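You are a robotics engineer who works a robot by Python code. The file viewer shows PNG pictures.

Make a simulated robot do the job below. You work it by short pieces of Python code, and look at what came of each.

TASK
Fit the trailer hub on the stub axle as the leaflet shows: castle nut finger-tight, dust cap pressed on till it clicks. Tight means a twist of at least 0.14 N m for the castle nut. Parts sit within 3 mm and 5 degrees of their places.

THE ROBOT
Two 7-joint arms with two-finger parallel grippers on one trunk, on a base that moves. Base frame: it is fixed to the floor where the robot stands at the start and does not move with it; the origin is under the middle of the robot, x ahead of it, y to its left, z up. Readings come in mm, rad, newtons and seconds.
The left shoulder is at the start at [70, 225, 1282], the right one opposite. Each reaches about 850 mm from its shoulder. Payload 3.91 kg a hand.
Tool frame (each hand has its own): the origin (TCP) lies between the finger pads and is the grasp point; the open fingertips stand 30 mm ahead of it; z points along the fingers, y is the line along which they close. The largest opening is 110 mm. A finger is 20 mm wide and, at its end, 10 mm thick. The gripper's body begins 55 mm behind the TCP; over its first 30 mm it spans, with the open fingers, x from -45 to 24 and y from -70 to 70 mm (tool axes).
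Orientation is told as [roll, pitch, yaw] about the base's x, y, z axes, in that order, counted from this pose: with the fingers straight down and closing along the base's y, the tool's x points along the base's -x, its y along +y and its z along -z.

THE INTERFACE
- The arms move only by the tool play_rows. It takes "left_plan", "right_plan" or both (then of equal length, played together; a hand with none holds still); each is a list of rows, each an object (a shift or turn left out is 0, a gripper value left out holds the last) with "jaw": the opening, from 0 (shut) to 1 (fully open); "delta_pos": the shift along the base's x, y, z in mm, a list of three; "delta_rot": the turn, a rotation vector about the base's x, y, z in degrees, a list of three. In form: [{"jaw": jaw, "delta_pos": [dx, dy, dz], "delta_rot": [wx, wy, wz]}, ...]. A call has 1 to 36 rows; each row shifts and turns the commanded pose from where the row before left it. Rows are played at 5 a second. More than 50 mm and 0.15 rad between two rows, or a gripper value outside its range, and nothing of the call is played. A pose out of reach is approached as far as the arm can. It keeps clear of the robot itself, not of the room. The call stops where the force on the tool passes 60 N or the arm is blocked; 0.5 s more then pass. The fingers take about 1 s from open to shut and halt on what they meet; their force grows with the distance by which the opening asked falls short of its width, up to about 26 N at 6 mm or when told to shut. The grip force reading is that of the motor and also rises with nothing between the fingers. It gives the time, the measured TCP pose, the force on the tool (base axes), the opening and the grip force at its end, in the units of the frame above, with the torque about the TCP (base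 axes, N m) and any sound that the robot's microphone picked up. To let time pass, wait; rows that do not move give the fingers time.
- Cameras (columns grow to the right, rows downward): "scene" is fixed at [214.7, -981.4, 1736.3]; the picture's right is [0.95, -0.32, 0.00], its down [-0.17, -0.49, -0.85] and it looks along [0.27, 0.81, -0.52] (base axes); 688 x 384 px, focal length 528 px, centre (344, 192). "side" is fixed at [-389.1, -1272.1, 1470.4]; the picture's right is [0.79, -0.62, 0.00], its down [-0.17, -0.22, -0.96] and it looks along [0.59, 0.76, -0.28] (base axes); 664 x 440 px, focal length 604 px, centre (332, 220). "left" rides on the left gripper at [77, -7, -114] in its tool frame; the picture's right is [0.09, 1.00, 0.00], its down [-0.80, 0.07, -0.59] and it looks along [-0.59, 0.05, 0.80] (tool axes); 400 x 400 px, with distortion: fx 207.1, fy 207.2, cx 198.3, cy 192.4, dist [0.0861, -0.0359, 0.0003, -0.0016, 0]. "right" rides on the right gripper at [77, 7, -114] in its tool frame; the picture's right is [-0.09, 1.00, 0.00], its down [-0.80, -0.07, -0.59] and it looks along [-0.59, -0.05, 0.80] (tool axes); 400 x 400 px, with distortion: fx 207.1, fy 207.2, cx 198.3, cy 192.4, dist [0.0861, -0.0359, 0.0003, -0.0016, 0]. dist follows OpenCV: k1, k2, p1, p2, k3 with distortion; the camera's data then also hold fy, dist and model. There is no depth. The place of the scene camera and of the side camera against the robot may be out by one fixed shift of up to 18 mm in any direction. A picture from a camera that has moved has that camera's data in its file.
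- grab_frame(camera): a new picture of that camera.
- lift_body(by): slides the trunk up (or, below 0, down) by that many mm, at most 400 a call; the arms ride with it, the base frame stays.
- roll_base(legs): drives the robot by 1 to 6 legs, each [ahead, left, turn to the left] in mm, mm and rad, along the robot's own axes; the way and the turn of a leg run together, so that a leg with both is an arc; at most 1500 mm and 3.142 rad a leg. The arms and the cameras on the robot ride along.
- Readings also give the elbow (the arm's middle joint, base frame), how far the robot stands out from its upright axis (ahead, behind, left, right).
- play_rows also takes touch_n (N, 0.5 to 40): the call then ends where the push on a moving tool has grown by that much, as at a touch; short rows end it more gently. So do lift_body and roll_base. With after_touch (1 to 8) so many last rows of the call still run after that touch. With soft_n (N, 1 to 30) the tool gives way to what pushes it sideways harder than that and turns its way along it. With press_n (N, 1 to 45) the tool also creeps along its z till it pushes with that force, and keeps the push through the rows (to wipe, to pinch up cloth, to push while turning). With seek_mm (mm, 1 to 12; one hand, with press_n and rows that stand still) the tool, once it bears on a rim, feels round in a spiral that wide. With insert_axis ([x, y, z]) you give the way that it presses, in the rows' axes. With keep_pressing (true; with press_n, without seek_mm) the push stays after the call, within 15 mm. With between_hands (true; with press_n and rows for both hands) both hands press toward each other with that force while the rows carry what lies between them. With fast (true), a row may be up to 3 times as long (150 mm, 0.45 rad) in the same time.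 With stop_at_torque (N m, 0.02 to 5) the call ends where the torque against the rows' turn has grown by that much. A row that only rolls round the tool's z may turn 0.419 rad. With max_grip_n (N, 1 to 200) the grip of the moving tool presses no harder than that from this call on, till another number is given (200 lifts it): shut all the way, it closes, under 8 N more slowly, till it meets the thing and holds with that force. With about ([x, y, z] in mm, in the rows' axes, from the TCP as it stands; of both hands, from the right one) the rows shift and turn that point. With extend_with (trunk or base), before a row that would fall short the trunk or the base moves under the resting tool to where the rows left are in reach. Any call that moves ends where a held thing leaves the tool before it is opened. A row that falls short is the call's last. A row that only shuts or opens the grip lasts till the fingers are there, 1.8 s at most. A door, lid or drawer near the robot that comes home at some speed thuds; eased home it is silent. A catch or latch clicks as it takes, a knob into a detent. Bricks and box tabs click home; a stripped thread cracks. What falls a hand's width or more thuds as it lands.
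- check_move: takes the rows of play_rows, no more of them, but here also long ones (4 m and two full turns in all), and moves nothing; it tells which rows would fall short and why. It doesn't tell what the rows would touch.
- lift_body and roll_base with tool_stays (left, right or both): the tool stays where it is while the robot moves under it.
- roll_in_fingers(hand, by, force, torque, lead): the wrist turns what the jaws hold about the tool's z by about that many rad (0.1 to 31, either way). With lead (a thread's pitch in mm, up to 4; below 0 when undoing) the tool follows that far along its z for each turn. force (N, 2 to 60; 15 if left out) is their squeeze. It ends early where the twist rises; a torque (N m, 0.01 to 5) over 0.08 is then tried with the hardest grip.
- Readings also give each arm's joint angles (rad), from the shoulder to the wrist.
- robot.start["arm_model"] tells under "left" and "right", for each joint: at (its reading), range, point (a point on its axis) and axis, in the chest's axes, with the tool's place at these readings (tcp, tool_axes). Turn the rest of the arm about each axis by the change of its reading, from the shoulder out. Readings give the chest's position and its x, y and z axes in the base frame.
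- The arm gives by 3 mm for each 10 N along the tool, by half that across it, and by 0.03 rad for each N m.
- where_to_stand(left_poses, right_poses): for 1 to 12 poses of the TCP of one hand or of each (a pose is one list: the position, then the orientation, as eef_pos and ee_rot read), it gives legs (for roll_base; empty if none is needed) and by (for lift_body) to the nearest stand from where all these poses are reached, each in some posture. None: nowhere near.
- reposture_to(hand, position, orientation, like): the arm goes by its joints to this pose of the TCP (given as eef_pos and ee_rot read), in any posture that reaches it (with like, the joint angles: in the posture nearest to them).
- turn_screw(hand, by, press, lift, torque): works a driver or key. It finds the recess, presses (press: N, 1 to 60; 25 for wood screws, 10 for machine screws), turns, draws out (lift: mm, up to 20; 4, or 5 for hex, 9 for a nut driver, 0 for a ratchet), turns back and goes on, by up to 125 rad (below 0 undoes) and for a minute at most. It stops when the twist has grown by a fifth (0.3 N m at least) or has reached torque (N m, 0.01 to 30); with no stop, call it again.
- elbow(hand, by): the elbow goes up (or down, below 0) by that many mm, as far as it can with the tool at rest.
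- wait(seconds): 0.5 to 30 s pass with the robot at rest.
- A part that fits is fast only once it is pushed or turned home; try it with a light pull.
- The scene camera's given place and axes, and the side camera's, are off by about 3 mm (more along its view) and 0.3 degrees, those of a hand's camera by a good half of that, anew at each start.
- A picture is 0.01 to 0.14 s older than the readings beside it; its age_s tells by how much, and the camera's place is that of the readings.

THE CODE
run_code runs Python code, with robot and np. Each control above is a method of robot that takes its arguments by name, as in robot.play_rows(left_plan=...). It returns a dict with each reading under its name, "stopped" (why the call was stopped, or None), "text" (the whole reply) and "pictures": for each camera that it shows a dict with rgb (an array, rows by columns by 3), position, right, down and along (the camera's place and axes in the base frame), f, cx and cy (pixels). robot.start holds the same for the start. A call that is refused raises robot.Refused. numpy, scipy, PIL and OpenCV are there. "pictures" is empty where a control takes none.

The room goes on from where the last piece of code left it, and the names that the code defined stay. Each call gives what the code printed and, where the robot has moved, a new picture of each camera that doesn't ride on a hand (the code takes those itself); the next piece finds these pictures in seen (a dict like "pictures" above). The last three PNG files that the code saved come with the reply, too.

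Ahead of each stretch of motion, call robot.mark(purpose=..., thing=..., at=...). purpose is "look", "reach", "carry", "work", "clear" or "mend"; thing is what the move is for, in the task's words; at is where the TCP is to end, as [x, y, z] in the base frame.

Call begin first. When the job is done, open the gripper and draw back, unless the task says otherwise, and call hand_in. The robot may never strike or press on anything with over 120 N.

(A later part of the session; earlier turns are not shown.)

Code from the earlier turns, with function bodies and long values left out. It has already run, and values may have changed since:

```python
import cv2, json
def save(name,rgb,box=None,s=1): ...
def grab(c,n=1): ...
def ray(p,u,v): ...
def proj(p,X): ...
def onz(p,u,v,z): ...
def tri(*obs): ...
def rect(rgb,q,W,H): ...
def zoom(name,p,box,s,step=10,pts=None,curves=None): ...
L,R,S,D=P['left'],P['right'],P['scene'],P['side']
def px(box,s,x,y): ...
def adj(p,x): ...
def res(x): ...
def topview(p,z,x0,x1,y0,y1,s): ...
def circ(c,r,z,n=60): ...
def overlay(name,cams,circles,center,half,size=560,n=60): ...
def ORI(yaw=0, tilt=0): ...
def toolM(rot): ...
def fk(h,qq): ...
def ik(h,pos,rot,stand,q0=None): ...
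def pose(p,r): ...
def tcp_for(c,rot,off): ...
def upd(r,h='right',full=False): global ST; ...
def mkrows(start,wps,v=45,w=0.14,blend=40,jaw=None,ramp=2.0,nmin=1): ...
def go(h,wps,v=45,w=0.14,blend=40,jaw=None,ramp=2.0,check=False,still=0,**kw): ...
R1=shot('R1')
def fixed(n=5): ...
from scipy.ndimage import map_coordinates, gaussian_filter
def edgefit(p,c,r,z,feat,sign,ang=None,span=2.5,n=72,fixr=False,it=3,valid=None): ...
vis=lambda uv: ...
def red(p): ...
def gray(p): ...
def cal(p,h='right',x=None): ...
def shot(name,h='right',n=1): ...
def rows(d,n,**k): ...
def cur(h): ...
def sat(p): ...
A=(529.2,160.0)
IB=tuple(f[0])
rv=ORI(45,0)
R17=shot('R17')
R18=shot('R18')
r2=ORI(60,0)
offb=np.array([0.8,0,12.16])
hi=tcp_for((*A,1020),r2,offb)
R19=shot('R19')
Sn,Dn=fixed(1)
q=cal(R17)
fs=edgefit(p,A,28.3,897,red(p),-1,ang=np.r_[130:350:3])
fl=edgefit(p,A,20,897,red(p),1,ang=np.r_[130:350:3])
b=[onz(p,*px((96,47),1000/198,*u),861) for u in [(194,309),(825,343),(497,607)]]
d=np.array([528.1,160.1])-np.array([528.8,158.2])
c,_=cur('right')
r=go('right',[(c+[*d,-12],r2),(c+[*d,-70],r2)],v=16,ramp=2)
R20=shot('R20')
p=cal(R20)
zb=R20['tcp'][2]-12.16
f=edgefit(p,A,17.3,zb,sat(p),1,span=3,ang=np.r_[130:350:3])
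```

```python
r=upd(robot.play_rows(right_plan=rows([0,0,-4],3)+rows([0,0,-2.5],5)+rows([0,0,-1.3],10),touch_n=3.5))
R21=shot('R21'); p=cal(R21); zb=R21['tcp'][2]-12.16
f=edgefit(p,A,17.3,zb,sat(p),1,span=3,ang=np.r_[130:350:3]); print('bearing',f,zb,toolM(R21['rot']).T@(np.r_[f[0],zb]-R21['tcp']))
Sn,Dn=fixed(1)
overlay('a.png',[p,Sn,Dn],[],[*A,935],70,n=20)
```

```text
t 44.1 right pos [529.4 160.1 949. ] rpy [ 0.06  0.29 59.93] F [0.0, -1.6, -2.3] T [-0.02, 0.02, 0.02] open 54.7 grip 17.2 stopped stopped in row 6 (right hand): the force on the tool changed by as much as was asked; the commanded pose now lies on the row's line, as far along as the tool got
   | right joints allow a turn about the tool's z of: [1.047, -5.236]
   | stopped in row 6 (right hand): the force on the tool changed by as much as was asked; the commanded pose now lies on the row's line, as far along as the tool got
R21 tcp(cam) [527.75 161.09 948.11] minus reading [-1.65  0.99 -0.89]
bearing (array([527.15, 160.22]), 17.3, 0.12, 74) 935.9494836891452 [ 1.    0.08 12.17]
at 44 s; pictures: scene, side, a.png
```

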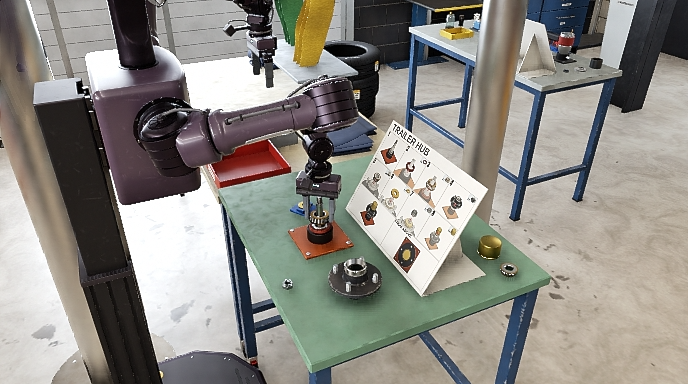

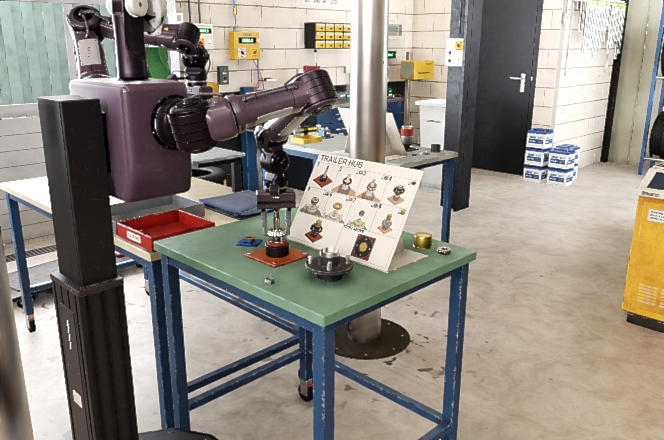

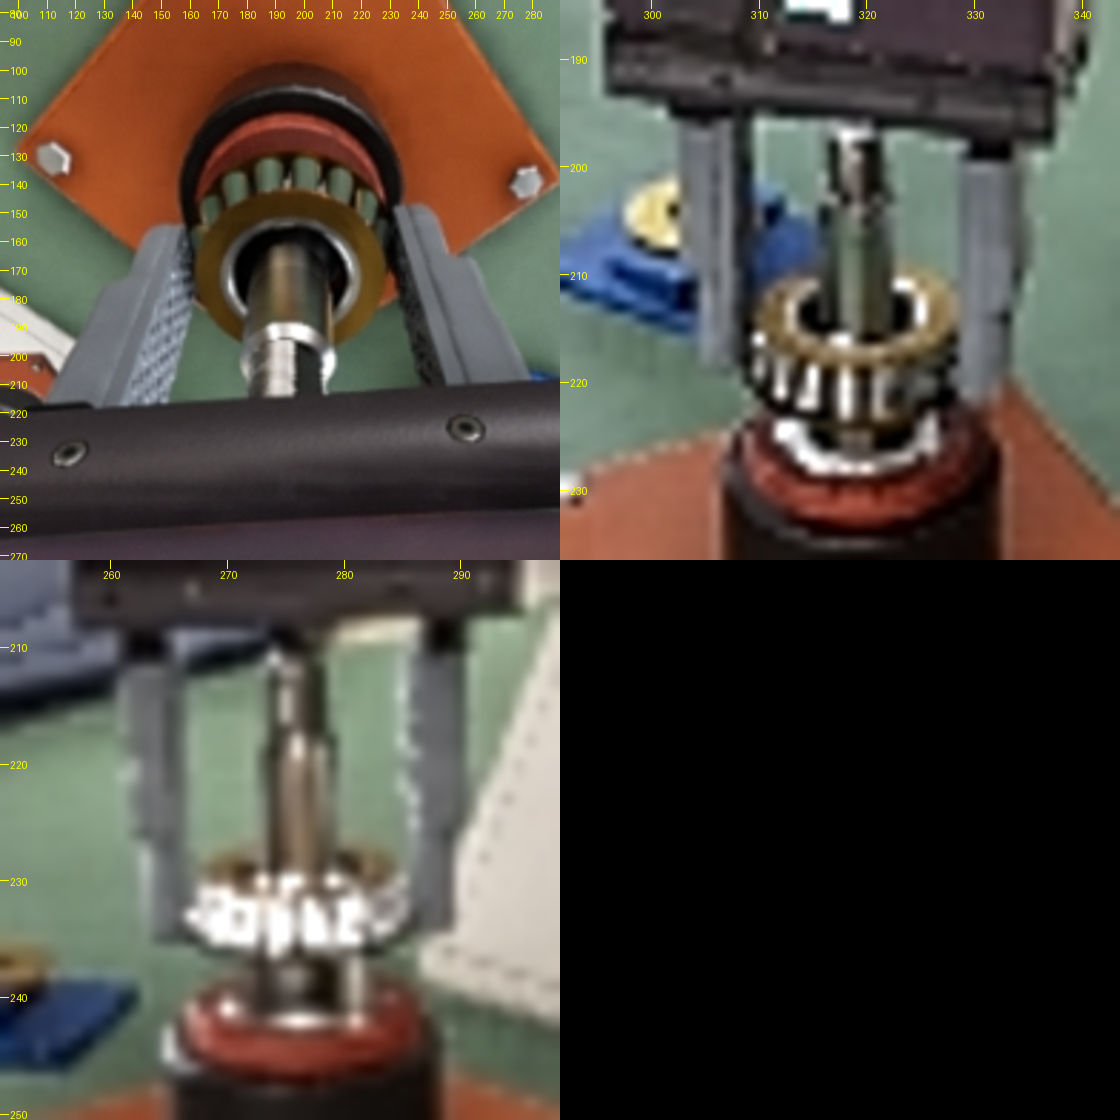

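```python
r=upd(robot.play_rows(right_plan=rows([-0.1,-0.3,-1.2],2)+rows([0,0,-1.5],13),touch_n=6))
R22=shot('R22'); p=cal(R22); zb=R22['tcp'][2]-12.16
f=edgefit(p,A,17.3,zb,sat(p),1,span=3,ang=np.r_[130:350:3]); print('bearing',f,zb,toolM(R22['rot']).T@(np.r_[f[0],zb]-R22['tcp']))
Sn,Dn=fixed(1)
overlay('a.png',[p,Sn,Dn],[],[*A,935],70,n=20)
```

```text
t 47.2 right pos [529.9 160.3 935.3] rpy [ 0.11  0.   59.93] F [-1.7, 0.1, -0.9] T [0.01, 0.01, -0.03] open 54.7 grip 17.8 stopped stopped in row 13 (right hand): the force on the tool changed by as much as was asked; the commanded pose now lies on the row's line, as far along as the tool got
   | right joints allow a turn about the tool's z of: [1.047, -5.236]
   | stopped in row 13 (right hand): the force on the tool changed by as much as was asked; the commanded pose now lies on the row's line, as far along as the tool got
R22 tcp(cam) [528.74 159.64 935.39] minus reading [-1.16 -0.66  0.09]
bearing (array([527.55, 158.82]), 17.37, 0.12, 74) 923.2262280092574 [ 1.31  0.59 12.16]
at 47 s; pictures: scene, side, a.png
```

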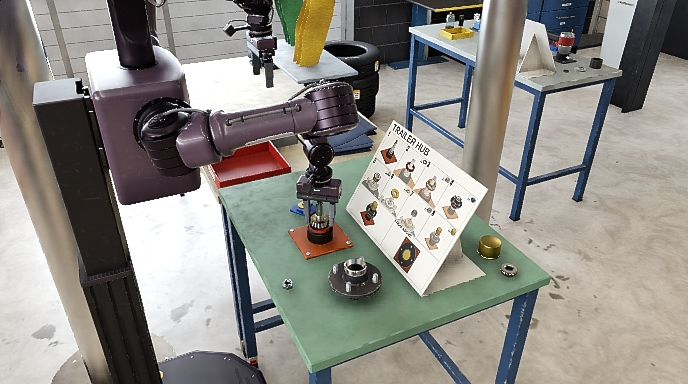

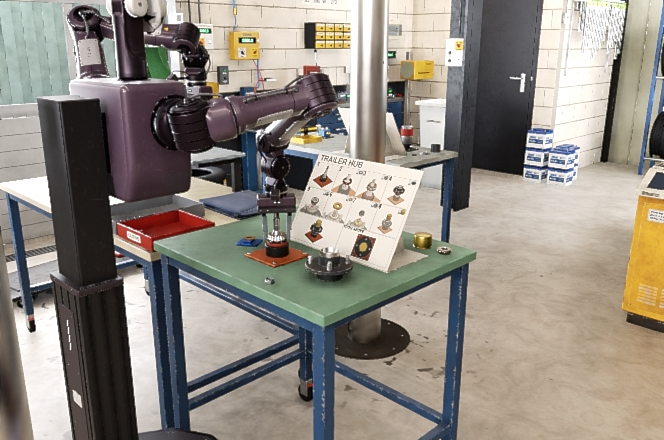

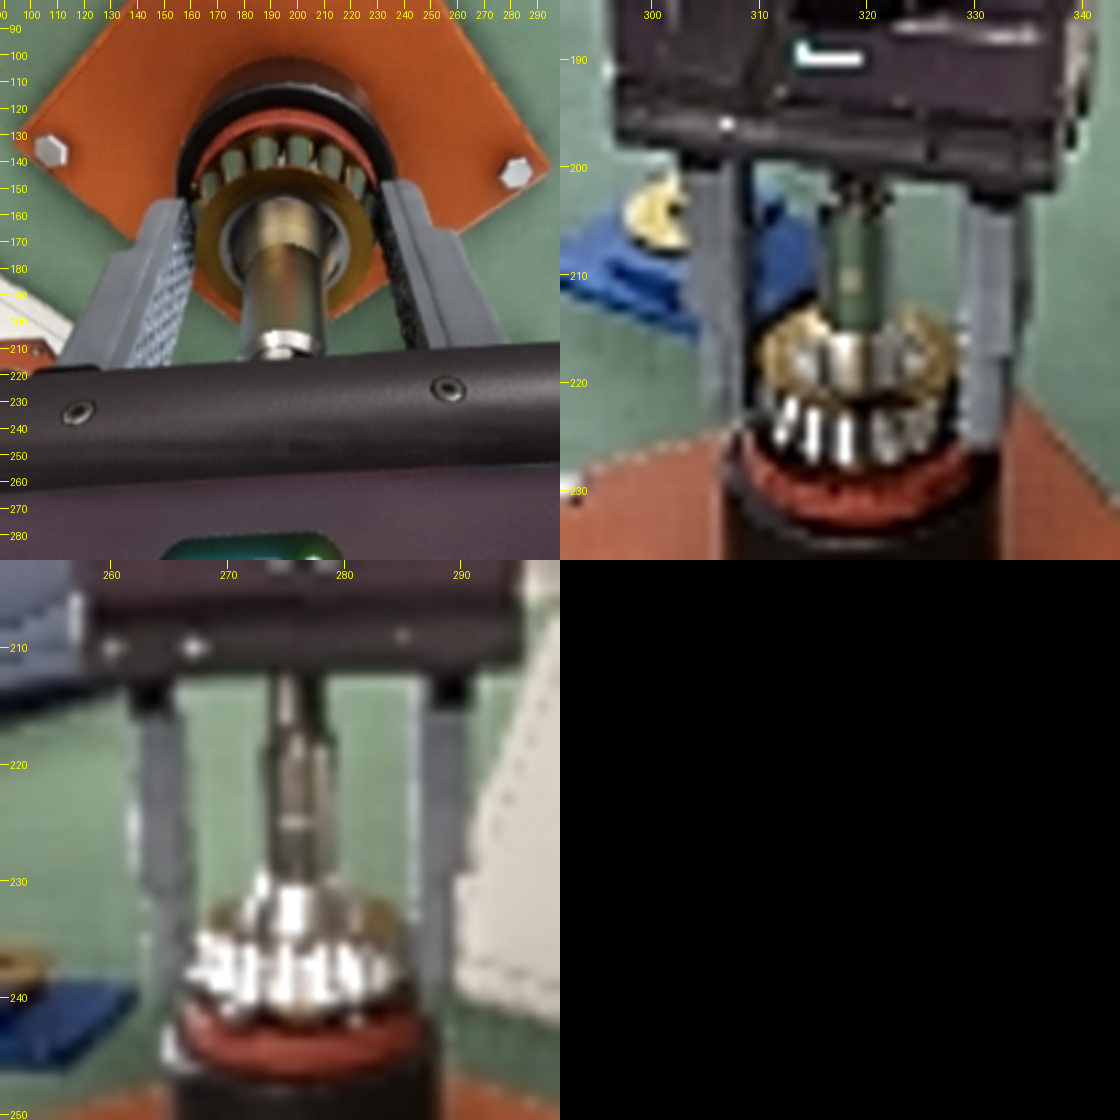

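```python
robot.mark(purpose='clear',thing='inner bearing',at=[529.5,160,936])
r=upd(robot.play_rows(right_plan=[{'jaw':76/110}]))
R23=shot('R23'); p=cal(R23)
def zfit(p,c,r,zs,feat,sign,ang,**k):
    best=None
    for z in zs:
        X=np.stack([c[0]+np.outer([r-.4,r+.4],np.cos(np.radians(ang))),c[1]+np.outer([r-.4,r+.4],np.sin(np.radians(ang))),np.full((2,len(ang)),z)],-1)
        uv=proj(p,X.reshape(-1,3)); v=map_coordinates(feat,[uv[:,1],uv[:,0]],order=1).reshape(2,-1); s=(sign*(v[1]-v[0])).mean() if sign else abs(v[1]-v[0]).mean()
        if best is None or s>best[0]: best=(s,z)
    return best
print(zfit(p,f[0]+(R23['tcp']-R22['tcp'])[:2],17.35,np.arange(905,928,.2),sat(p),1,np.r_[130:350:3]))
Sn,Dn=fixed(1)
overlay('a.png',[p,Sn,Dn],[],[*A,935],70,n=20)
```

```text
t 48.2 right pos [530.9 159.8 935.8] rpy [ 0.11  0.   59.93] F [-0.4, 0.3, 1.3] T [0.0, 0.01, 0.02] open 75.8 grip 0.0 stopped None
   | left_mean force: [0.11, -0.06, -0.11]
   | right_mean force: [-1.39, -0.31, 0.78]
   | right joints allow a turn about the tool's z of: [1.047, -5.236]
R23 tcp(cam) [529.54 159.84 935.89] minus reading [-1.36  0.04  0.09]
(np.float64(13.119932244108579), np.float64(917.6000000000029))
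at 48 s; pictures: scene, side, a.png
```

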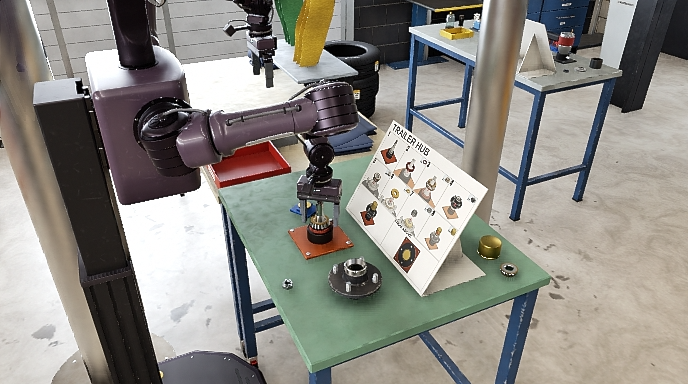

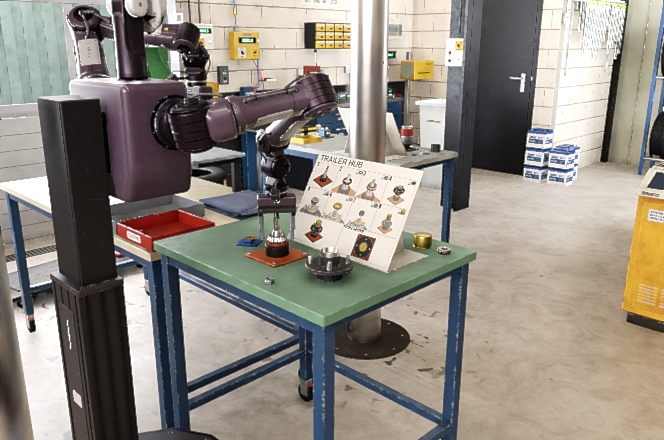

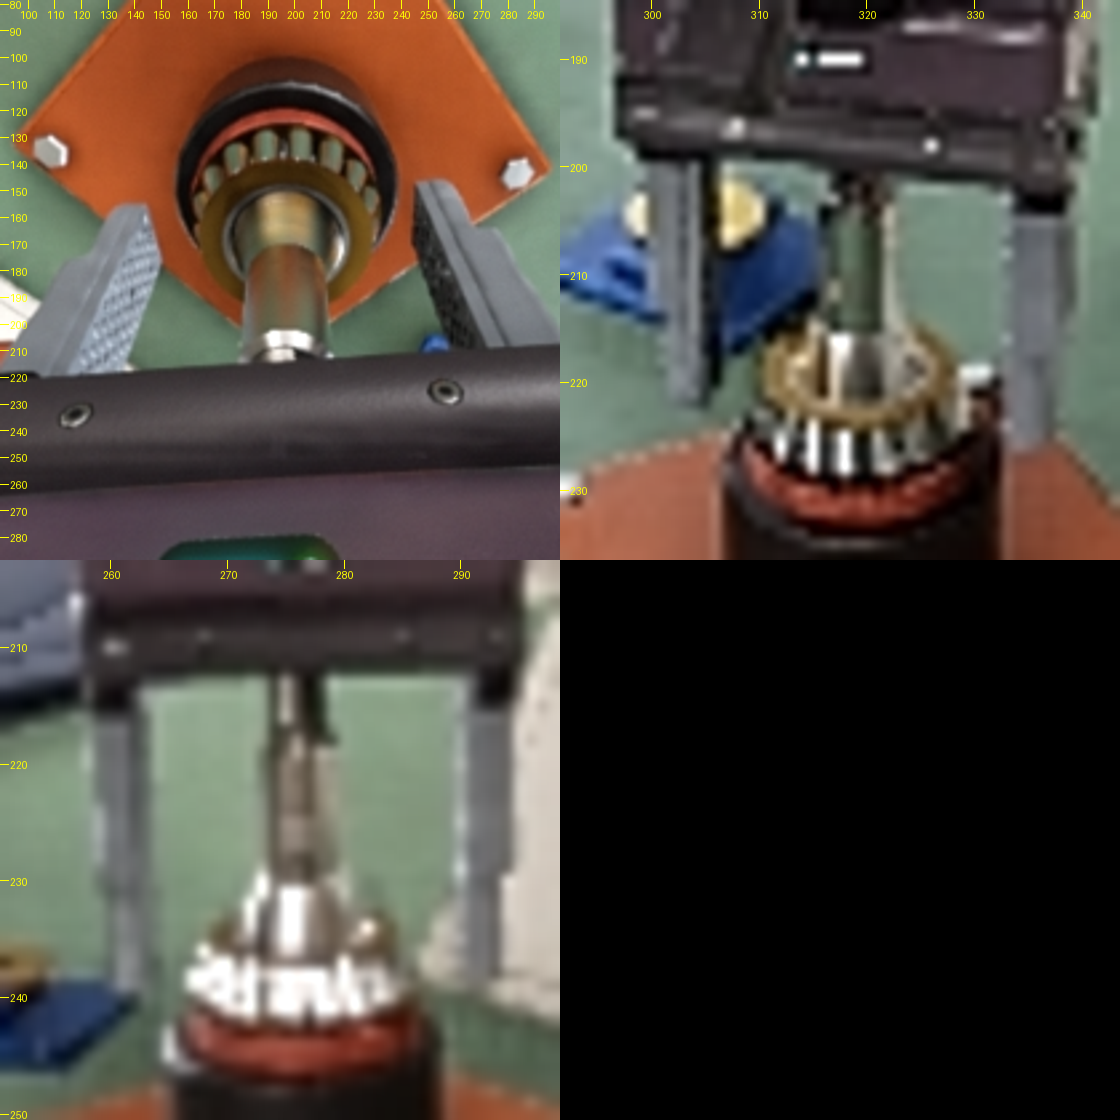

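```python
H=(553.3,-63.5); rh=ORI(96,0)
robot.mark(purpose='reach',thing='hub',at=[*H,921])
c,_=cur('right')
go('right',[([c[0],c[1],1060],r2),([*H,1030],rh),([*H,962],rh)],blend=[28,35],v=40,jaw=84)
R24=shot('R24'); p=cal(R24); L24=shot('L24','left'); Sn,Dn=fixed(1)
overlay('a.png',[p],[(H,27,922),(H,23,922),(H,30,885),(H,63,885)],[*H,900],85,n=40,size=1000)
overlay('b.png',[Sn,Dn,L24],[],[*A,915],60,n=20)
```

```text
t 52.0 right pos [554.  -62.2 962.1] rpy [ 0.23 -0.06 95.97] F [-0.4, 0.3, 0.0] T [0.01, 0.01, -0.04] open 83.8 grip 0.1 stopped None
   | right joints allow a turn about the tool's z of: [2.094, -3.84]
R24 tcp(cam) [551.79 -60.32 961.35] minus reading [-2.21  1.88 -0.75]
L24 tcp(cam) [ 460.14  493.11 1229.78] minus reading [-0.56  0.41  0.38]
at 52 s; pictures: scene, side, a.png, b.png
```

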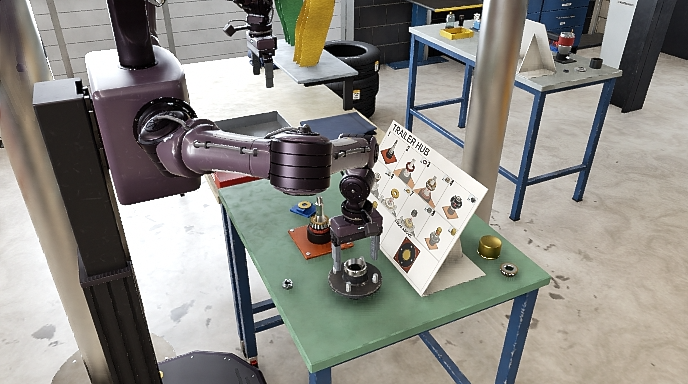

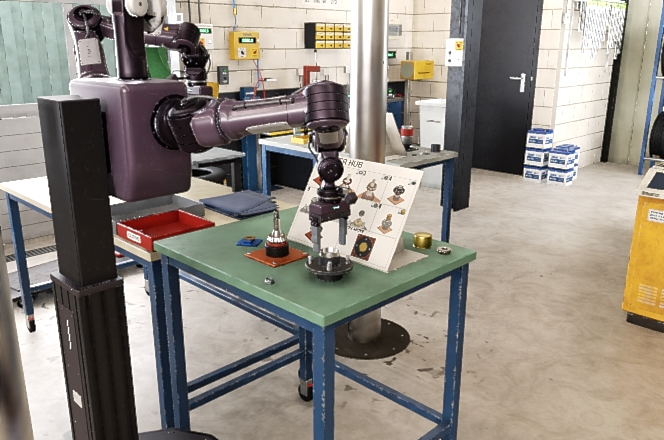

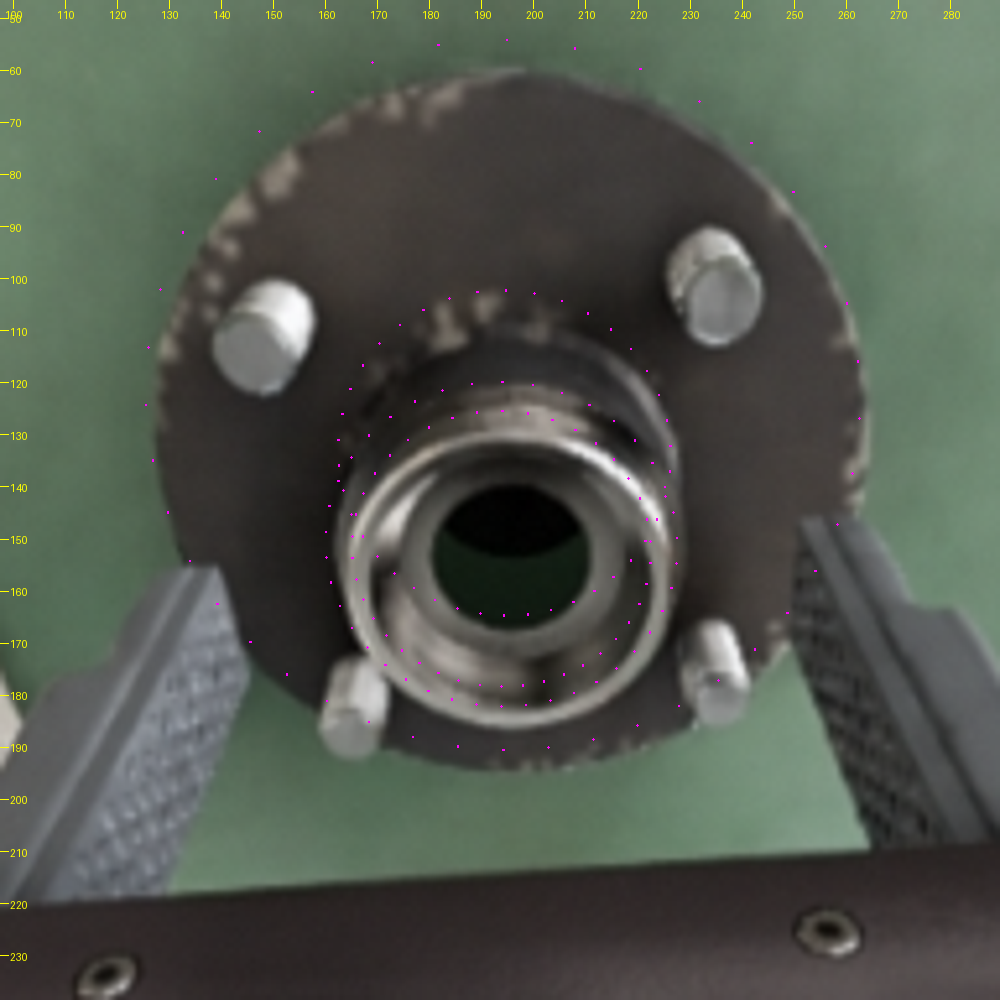

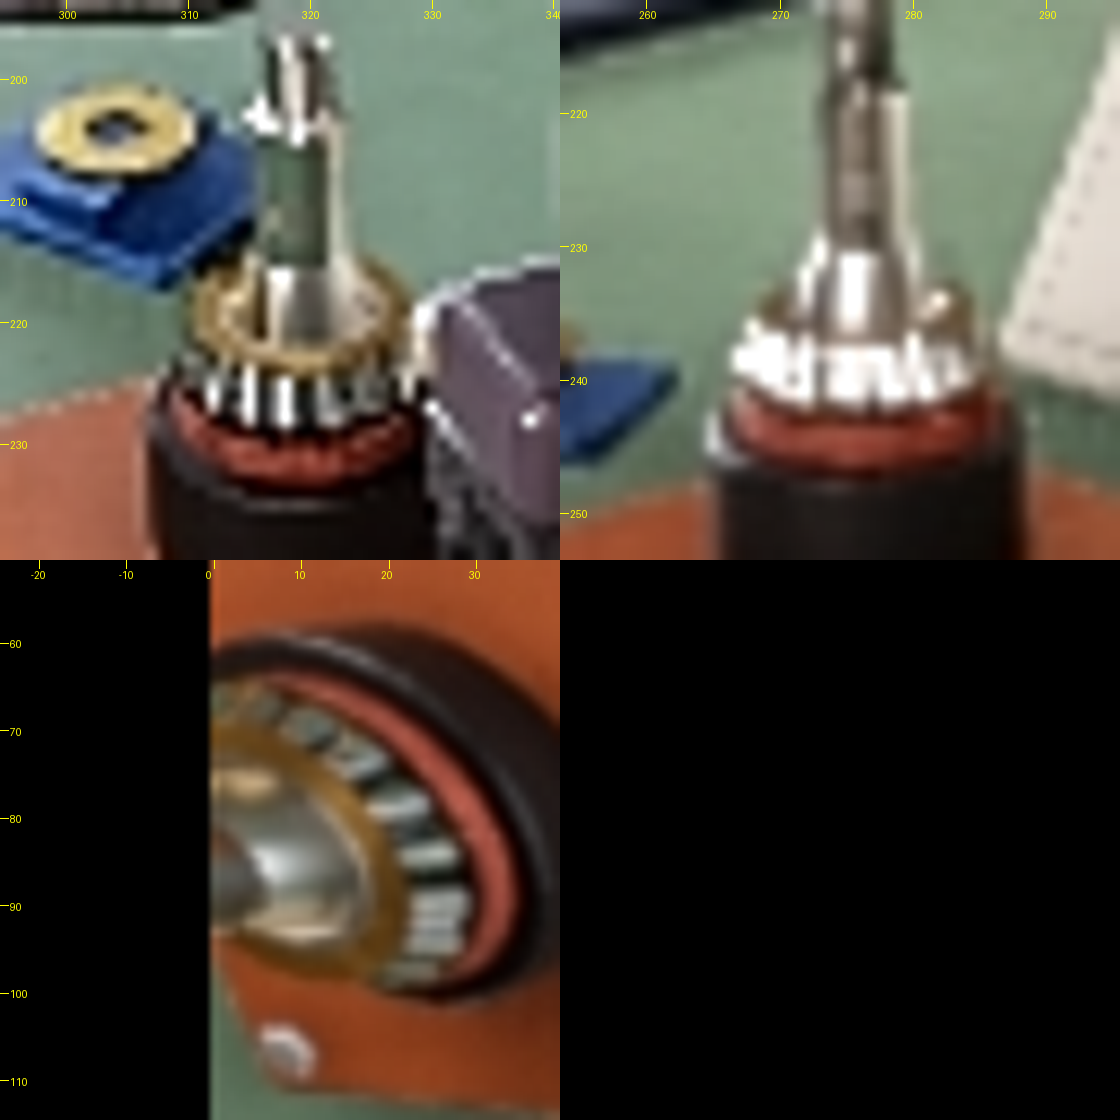

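```python
def green(p): a=p['rgb'].astype(float); return a[...,1]-a[...,0]
for z in [884,887,890]:
    print(z,[edgefit(q,(553,-61),64,z,green(q),1,span=6,valid=vis)[:2] for q in [cal(R),cal(R1),cal(R24)]])
bx=(98,47); sc=1000/192
st=[px(bx,sc,*u) for u in [(257,352),(717,302),(352,732),(718,700)]]
for z in [907,911]:
    X=np.array([onz(p,*u,z) for u in st]); print(z,X.mean(0),np.linalg.norm(X[0]-X[3]),np.linalg.norm(X[1]-X[2]),np.degrees(np.arctan2(*(X[3]-X[0])[1::-1])))
```

```text
884 [(array([550.44, -61.  ]), 65.03), (array([551.73, -60.01]), 64.97), (array([551.68, -58.22]), 64.37)]
887 [(array([548.68, -61.2 ]), 64.6), (array([550.71, -58.84]), 64.54), (array([551.69, -59.49]), 63.37)]
890 [(array([547.  , -61.36]), 64.14), (array([549.65, -57.63]), 64.14), (array([551.72, -60.76]), 62.38)]
907 [551.87 -58.9  907.  ] 97.913585912261 97.55879140976185 141.71965950616578
911 [551.86 -60.79 911.  ] 95.5798973288139 95.23355905710478 141.71965950616578
at 52 s; pictures: none, as the robot has not moved
```

```python
c,_=cur('right')
go('right',[(c+[0,1.2,-15],rh),([c[0],c[1]+1.2,922],rh)],v=16,ramp=1)
R25=shot('R25'); p=cal(R25); f=edgefit(p,(552,-59),64.6,883.3,green(p),1,span=5,valid=vis); print(f,toolM(R25['rot']).T@(np.r_[f[0],883.3]-R25['tcp']))
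upd(robot.play_rows(right_plan=[{'jaw':0}],max_grip_n=200))
R26=shot('R26'); p=cal(R26); f=edgefit(p,(552,-59),64.6,883.3,green(p),1,span=5,valid=vis); offh=toolM(R26['rot']).T@(np.r_[f[0],883.3]-R26['tcp']); print(f,offh)
overlay('a.png',[p],[(f[0],26,920),(f[0],64.6,883.3)],[*H,900],85,n=40,size=1000)
Sn,Dn=fixed(1); overlay('b.png',[Sn,Dn],[],[*H,895],80,n=20)
```

```text
t 53.2 right pos [553.5 -61.1 920.9] rpy [-0.23  0.23 95.97] F [0.2, 0.3, 0.2] T [0.01, 0.05, -0.02] open 83.8 grip 0.0 stopped None
   | right joints allow a turn about the tool's z of: [2.269, -3.84]
R25 tcp(cam) [554.15 -61.1  921.22] minus reading [0.65 0.   0.32]
(array([553.94, -58.3 ]), 65.24, 0.25, 57) [-2.96  0.08 37.91]
t 54.4 right pos [553.2 -61.3 920.9] rpy [-0.11  0.06 96.03] F [-1.0, 0.5, 0.4] T [0.03, -0.04, 0.01] open 56.2 grip 26.0 stopped None
   | left_mean force: [-0.18, -0.19, 0.12]
   | right_mean force: [-0.32, -0.06, -0.21]
   | right joints allow a turn about the tool's z of: [2.269, -3.84]
R26 tcp(cam) [553.11 -61.38 920.64] minus reading [-0.09 -0.08 -0.26]
(array([553.06, -59.62]), 64.68, 0.21, 55) [-1.79 -0.06 37.34]
at 54 s; pictures: scene, side, a.png, b.png
```

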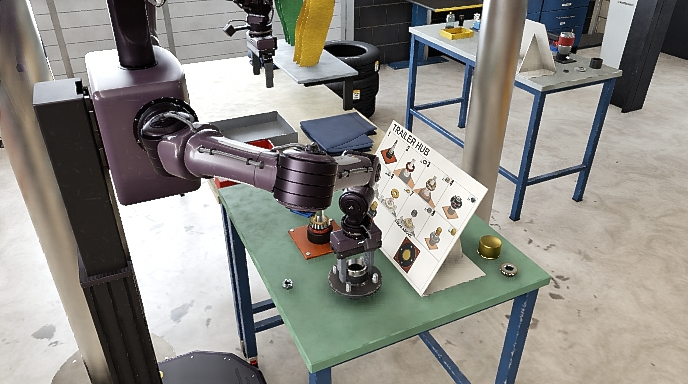

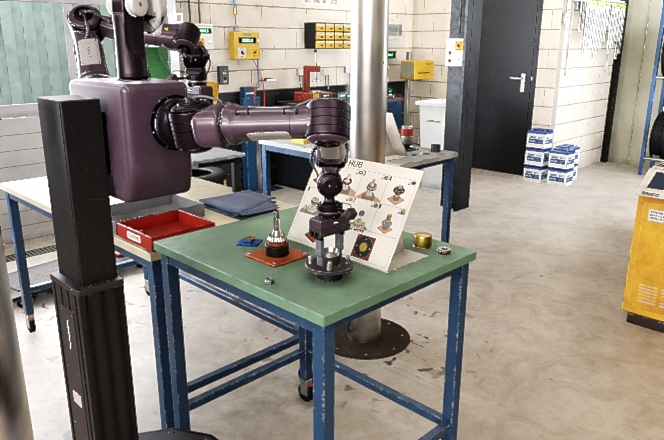

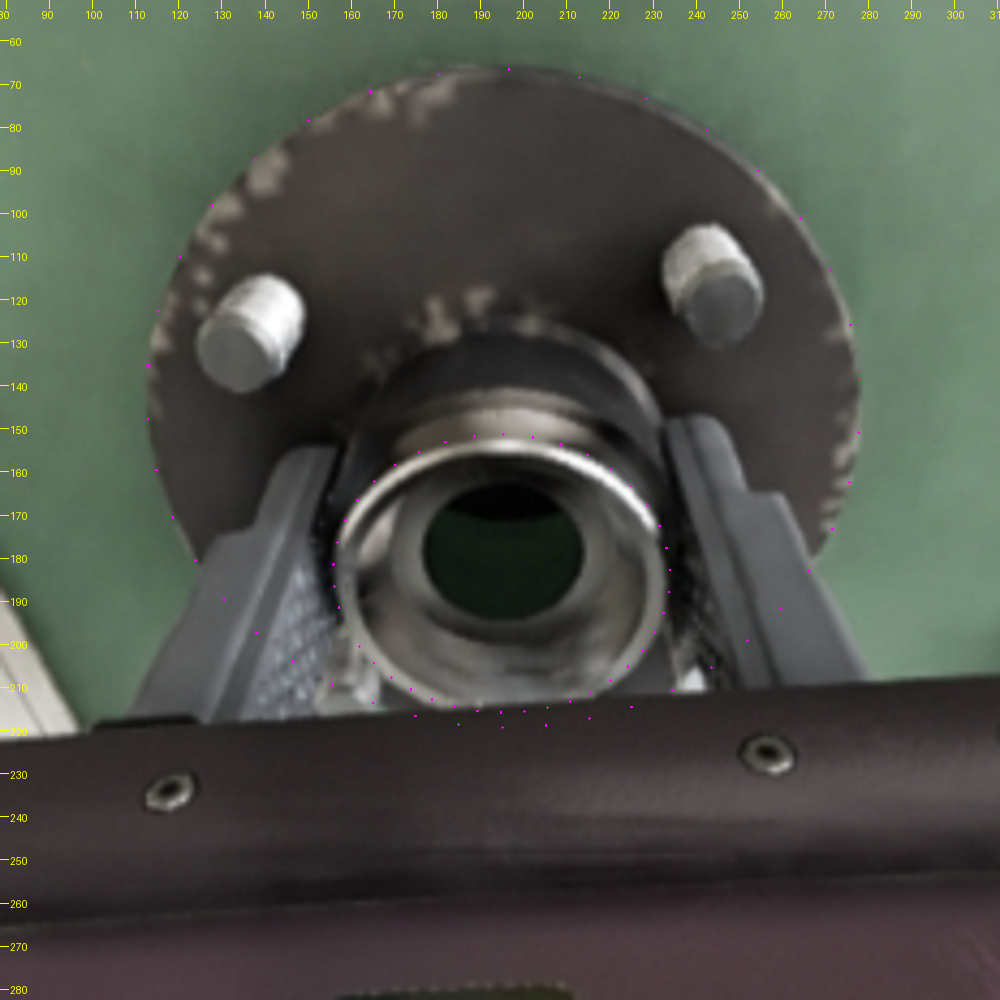

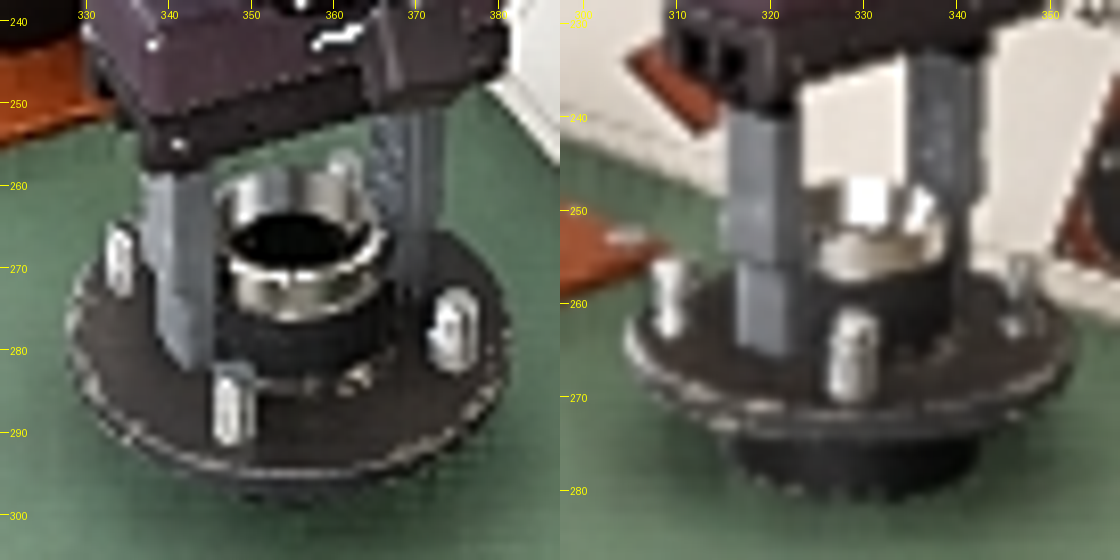

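```python
A=(529.0,159.6)
robot.mark(purpose='carry',thing='hub',at=[*A,962])
r=upd(robot.play_rows(right_plan=rows([0,0,3],1)+rows([0,0,6],2)+rows([0,0,0],3)))
R27=shot('R27'); p=cal(R27); zf=R27['tcp'][2]-37.34
f=edgefit(p,(552,-59),64.6,zf,green(p),1,span=5,valid=vis); o2=toolM(R27['rot']).T@(np.r_[f[0],zf]-R27['tcp']); print(f,o2)
def shift(a,b,box):
    A_=gray(a)[box[1]:box[3],box[0]:box[2]].astype(np.float32);B_=gray(b)[box[1]:box[3],box[0]:box[2]].astype(np.float32)
    return np.array(cv2.phaseCorrelate(A_,B_,cv2.createHanningWindow(A_.shape[::-1],cv2.CV_32F))[0])
sh=[shift(R26,R27,b) for b in [(117,108,157,148),(224,97,264,137),(160,140,230,205)]]; print(sh)
save('a.png',R27['rgb'],(100,50,300,240),5)
if not r['stopped'] and max(np.abs(s).max() for s in sh)<0.7:
    r3=ORI(96-44.5,0); hi=tcp_for((*A,1008),r3,(-1.0,0,70.8)); c,_=cur('right'); print(hi)
    r=go('right',[([c[0],c[1]+5,hi[2]+10],rh),(hi,r3)],v=26,w=0.1,blend=65,ramp=3,still=3)
    R28=shot('R28'); Sn,Dn=fixed(1)
    print([shift(R26,R28,b) for b in [(117,108,157,148),(224,97,264,137),(160,140,230,205)]])
    save('a.png',R28['rgb'],(100,40,300,240),5); overlay('b.png',[Sn,Dn],[],[*A,985],110,n=20)
```

```text
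t 56.3 right pos [551.9 -61.  935.1] rpy [ 0.    0.06 96.09] F [-0.2, -0.1, -17.5] T [-0.05, -0.04, -0.03] open 56.1 grip 25.3 stopped None
   | left_mean force: [-0.13, 0.19, 0.06]
   | right_mean force: [0.01, -0.14, -16.79]
   | right joints allow a turn about the tool's z of: [2.094, -3.84]
R27 tcp(cam) [552.21 -62.11 935.22] minus reading [ 0.31 -1.11  0.12]
(array([552.1 , -60.58]), 64.22, 0.13, 53) [-1.56 -0.05 37.34]
[array([ 1.19, -1.25]), array([1.05, 0.87]), array([ 0.16, -0.07])]
at 56 s; pictures: scene, side, a.png
```

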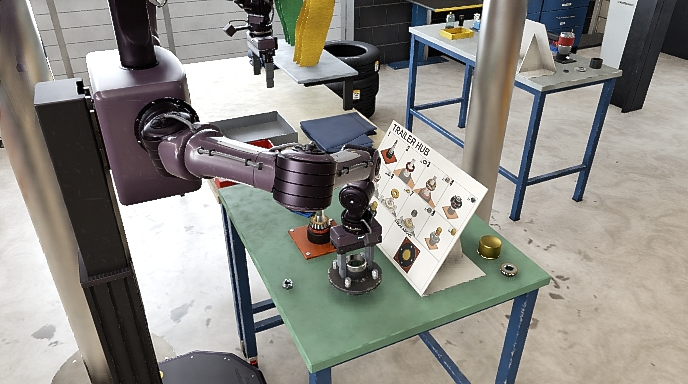

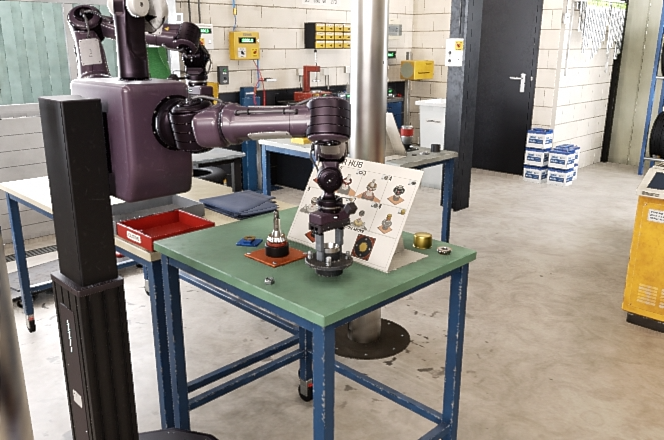

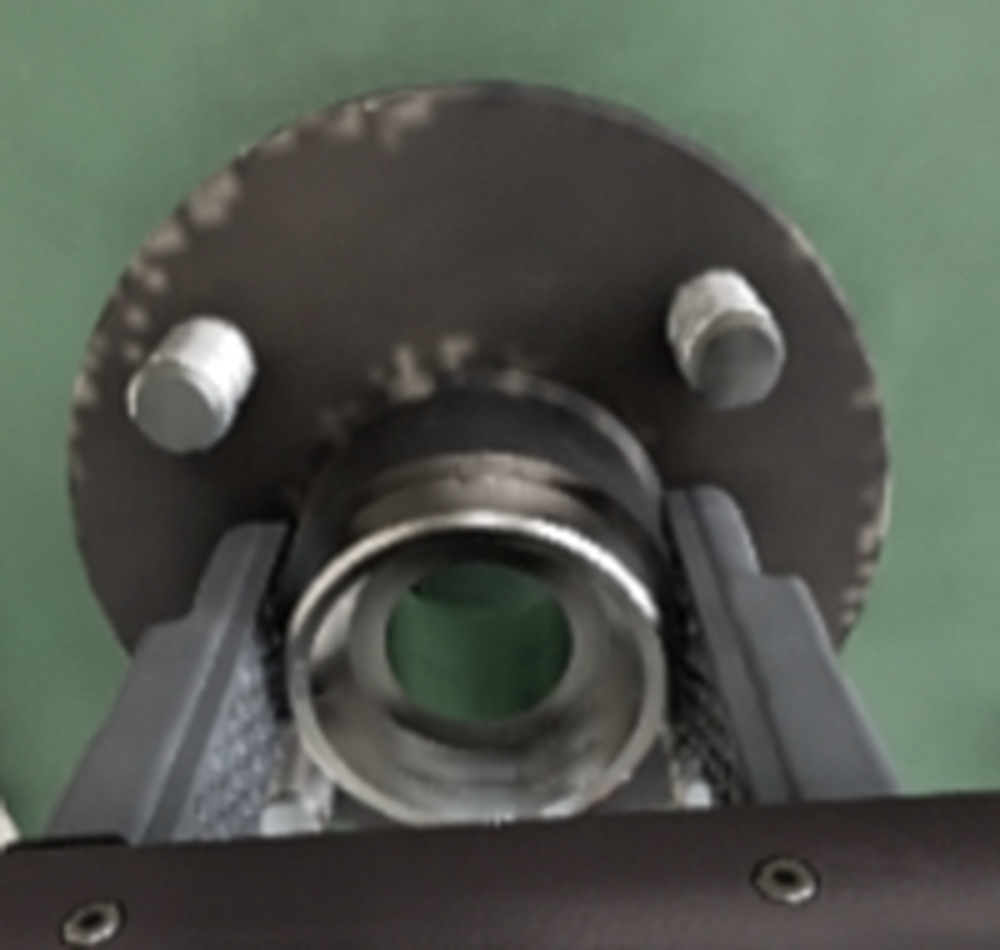

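```python
r3=ORI(96-43.2,0); hi=tcp_for((*A,1006),r3,(-1.0,0,70.8)); c,_=cur('right'); print(hi)
r=go('right',[([c[0],c[1]+10,hi[2]+6],rh),(hi,r3)],v=26,w=0.1,blend=75,ramp=4,still=2)
R28=shot('R28'); Sn,Dn=fixed(1); L28=shot('L28','left')
print([shift(R27,R28,b) for b in [(117,108,157,148),(224,97,264,137),(160,140,230,205)]])
save('a.png',R28['rgb'],(80,0,320,240),4); overlay('b.png',[Sn,Dn],[],[*A,985],110,n=20)
```

```text
[ 528.4  158.8 1076.8]
t 61.4 right pos [ 529.8  158.1 1077.4] rpy [-0.23  0.17 52.77] F [-0.3, -0.4, -17.3] T [-0.02, 0.02, 0.0] open 56.1 grip 26.2 stopped None
   | left_mean force: [-0.01, 0.27, 0.22]
   | right_mean force: [0.0, -0.04, -17.05]
   | right joints allow a turn about the tool's z of: [0.698, -5.411]
R28 tcp(cam) [ 530.82  158.42 1077.3 ] minus reading [ 1.02  0.32 -0.1 ]
L28 tcp(cam) [ 461.78  494.2  1229.14] minus reading [-0.32 -0.3   0.74]
[array([-0.7 , -0.52]), array([-0.78, -0.48]), array([-0.31,  0.15])]
at 61 s; pictures: scene, side, a.png, b.png
```

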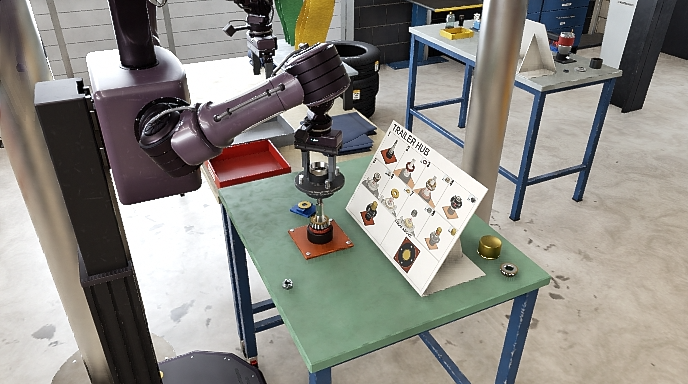

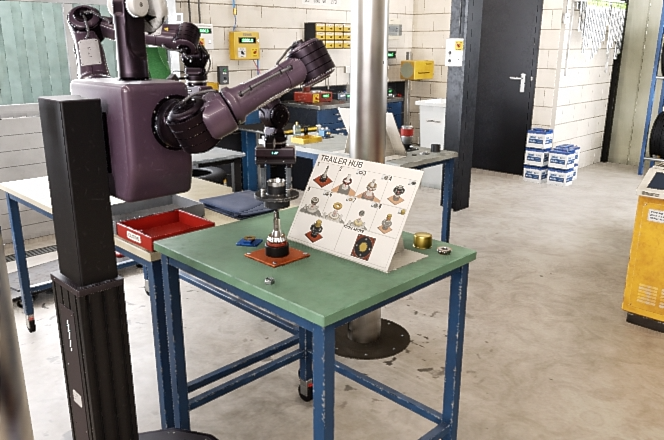

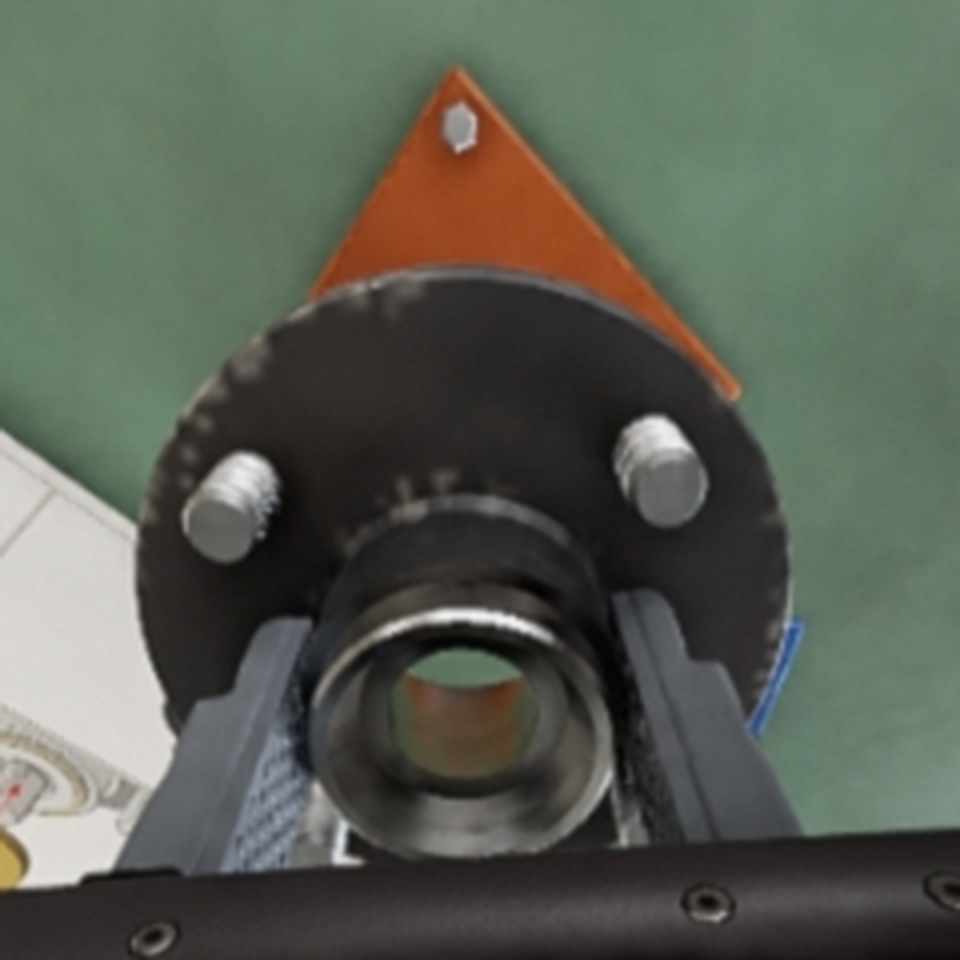

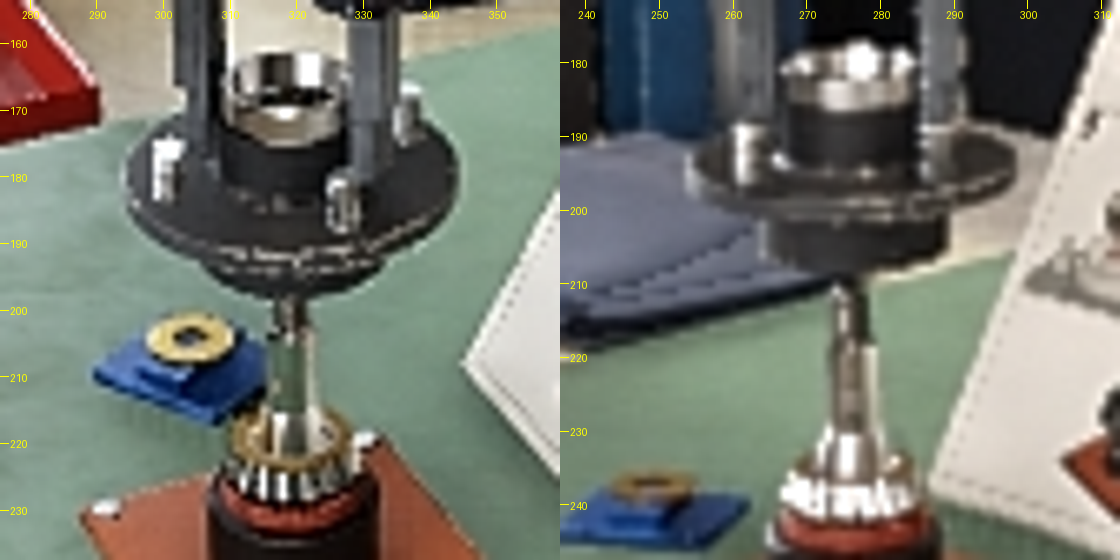

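```python
c,_=cur('right')
r=go('right',[(c+[-1.6,0.5,-20],r3),([c[0]-1.6,c[1]+0.5,991],r3)],v=14,ramp=2)
R29=shot('R29'); p=cal(R29); zt=R29['tcp'][2]+0.3
hc=(R29['tcp']+toolM(R29['rot'])@[-1.3,0,0])[:2]
overlay('a.png',[p],[(hc,26,zt),(hc,22.5,zt),(hc,7,989)],[*A,990],40,n=40,size=1000)
```

```text
t 63.4 right pos [527.2 157.9 989.8] rpy [-0.17 -0.06 52.83] F [-0.5, 0.1, -18.0] T [-0.02, 0.02, 0.01] open 56.1 grip 25.5 stopped None
   | right joints allow a turn about the tool's z of: [0.873, -5.411]
R29 tcp(cam) [526.64 158.31 989.8 ] minus reading [-0.56  0.41 -0.  ]
at 63 s; pictures: scene, side, a.png
```

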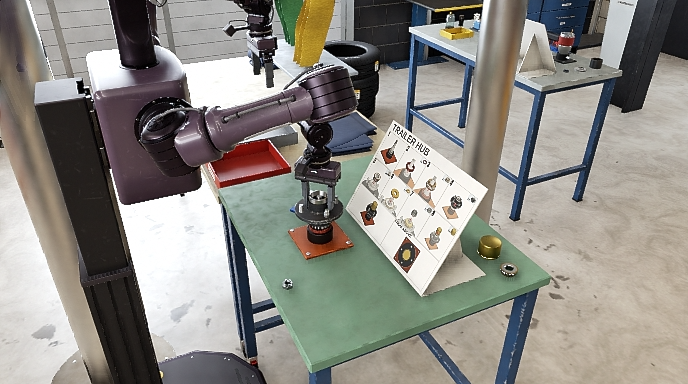

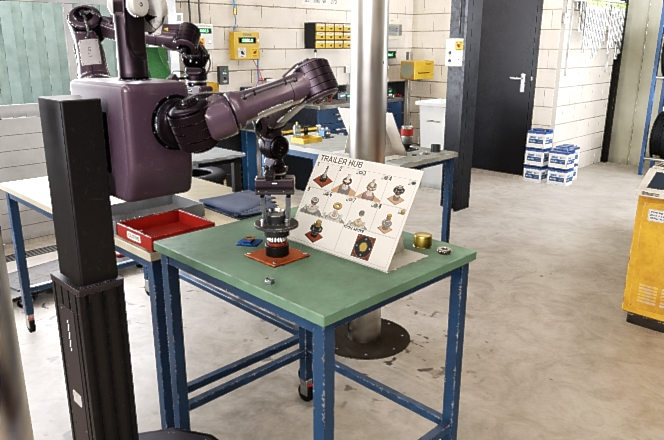

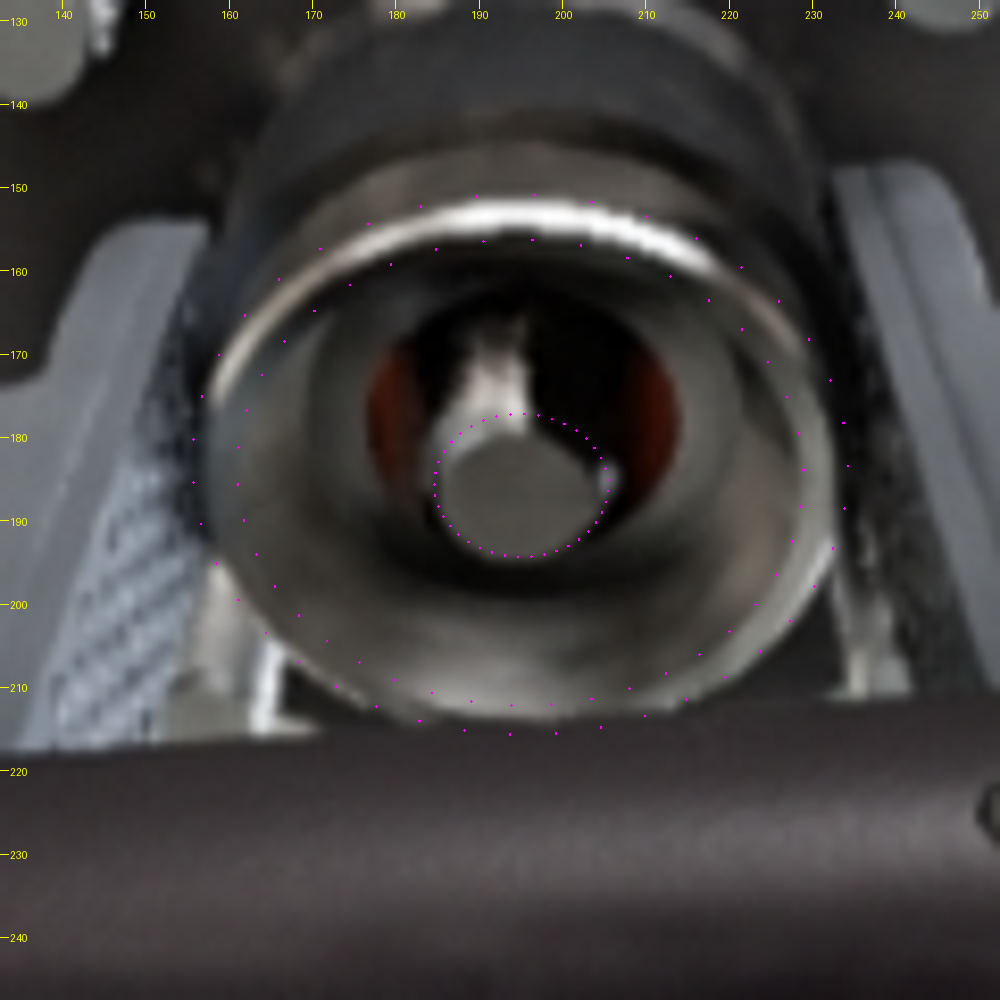

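```python
r=upd(robot.play_rows(right_plan=rows([0.2,0.25,-3.5],2)+rows([0,0,-3],4)+rows([0,0,-1.6],13),touch_n=17))
R30=shot('R30'); Sn,Dn=fixed(1)
print([shift(R29,R30,b) for b in [(117,108,157,148),(224,97,264,137)]])
overlay('a.png',[cal(R30),Sn,Dn],[],[*A,925],80,n=20)
```

```text
t 67.2 right pos [526.8 158.4 963.9] rpy [-0.11  0.34 52.88] F [0.1, 0.1, -16.5] T [0.02, 0.02, 0.0] open 56.1 grip 25.5 stopped stopped in row 16 (right hand): the force on the tool changed by as much as was asked; the commanded pose now lies on the row's line, as far along as the tool got
   | right joints allow a turn about the tool's z of: [0.873, -5.411]
   | stopped in row 16 (right hand): the force on the tool changed by as much as was asked; the commanded pose now lies on the row's line, as far along as the tool got
R30 tcp(cam) [526.91 158.39 963.05] minus reading [ 0.11 -0.01 -0.85]
[array([ 0.04, -0.12]), array([0.21, 0.02])]
at 67 s; pictures: scene, side, a.png
```

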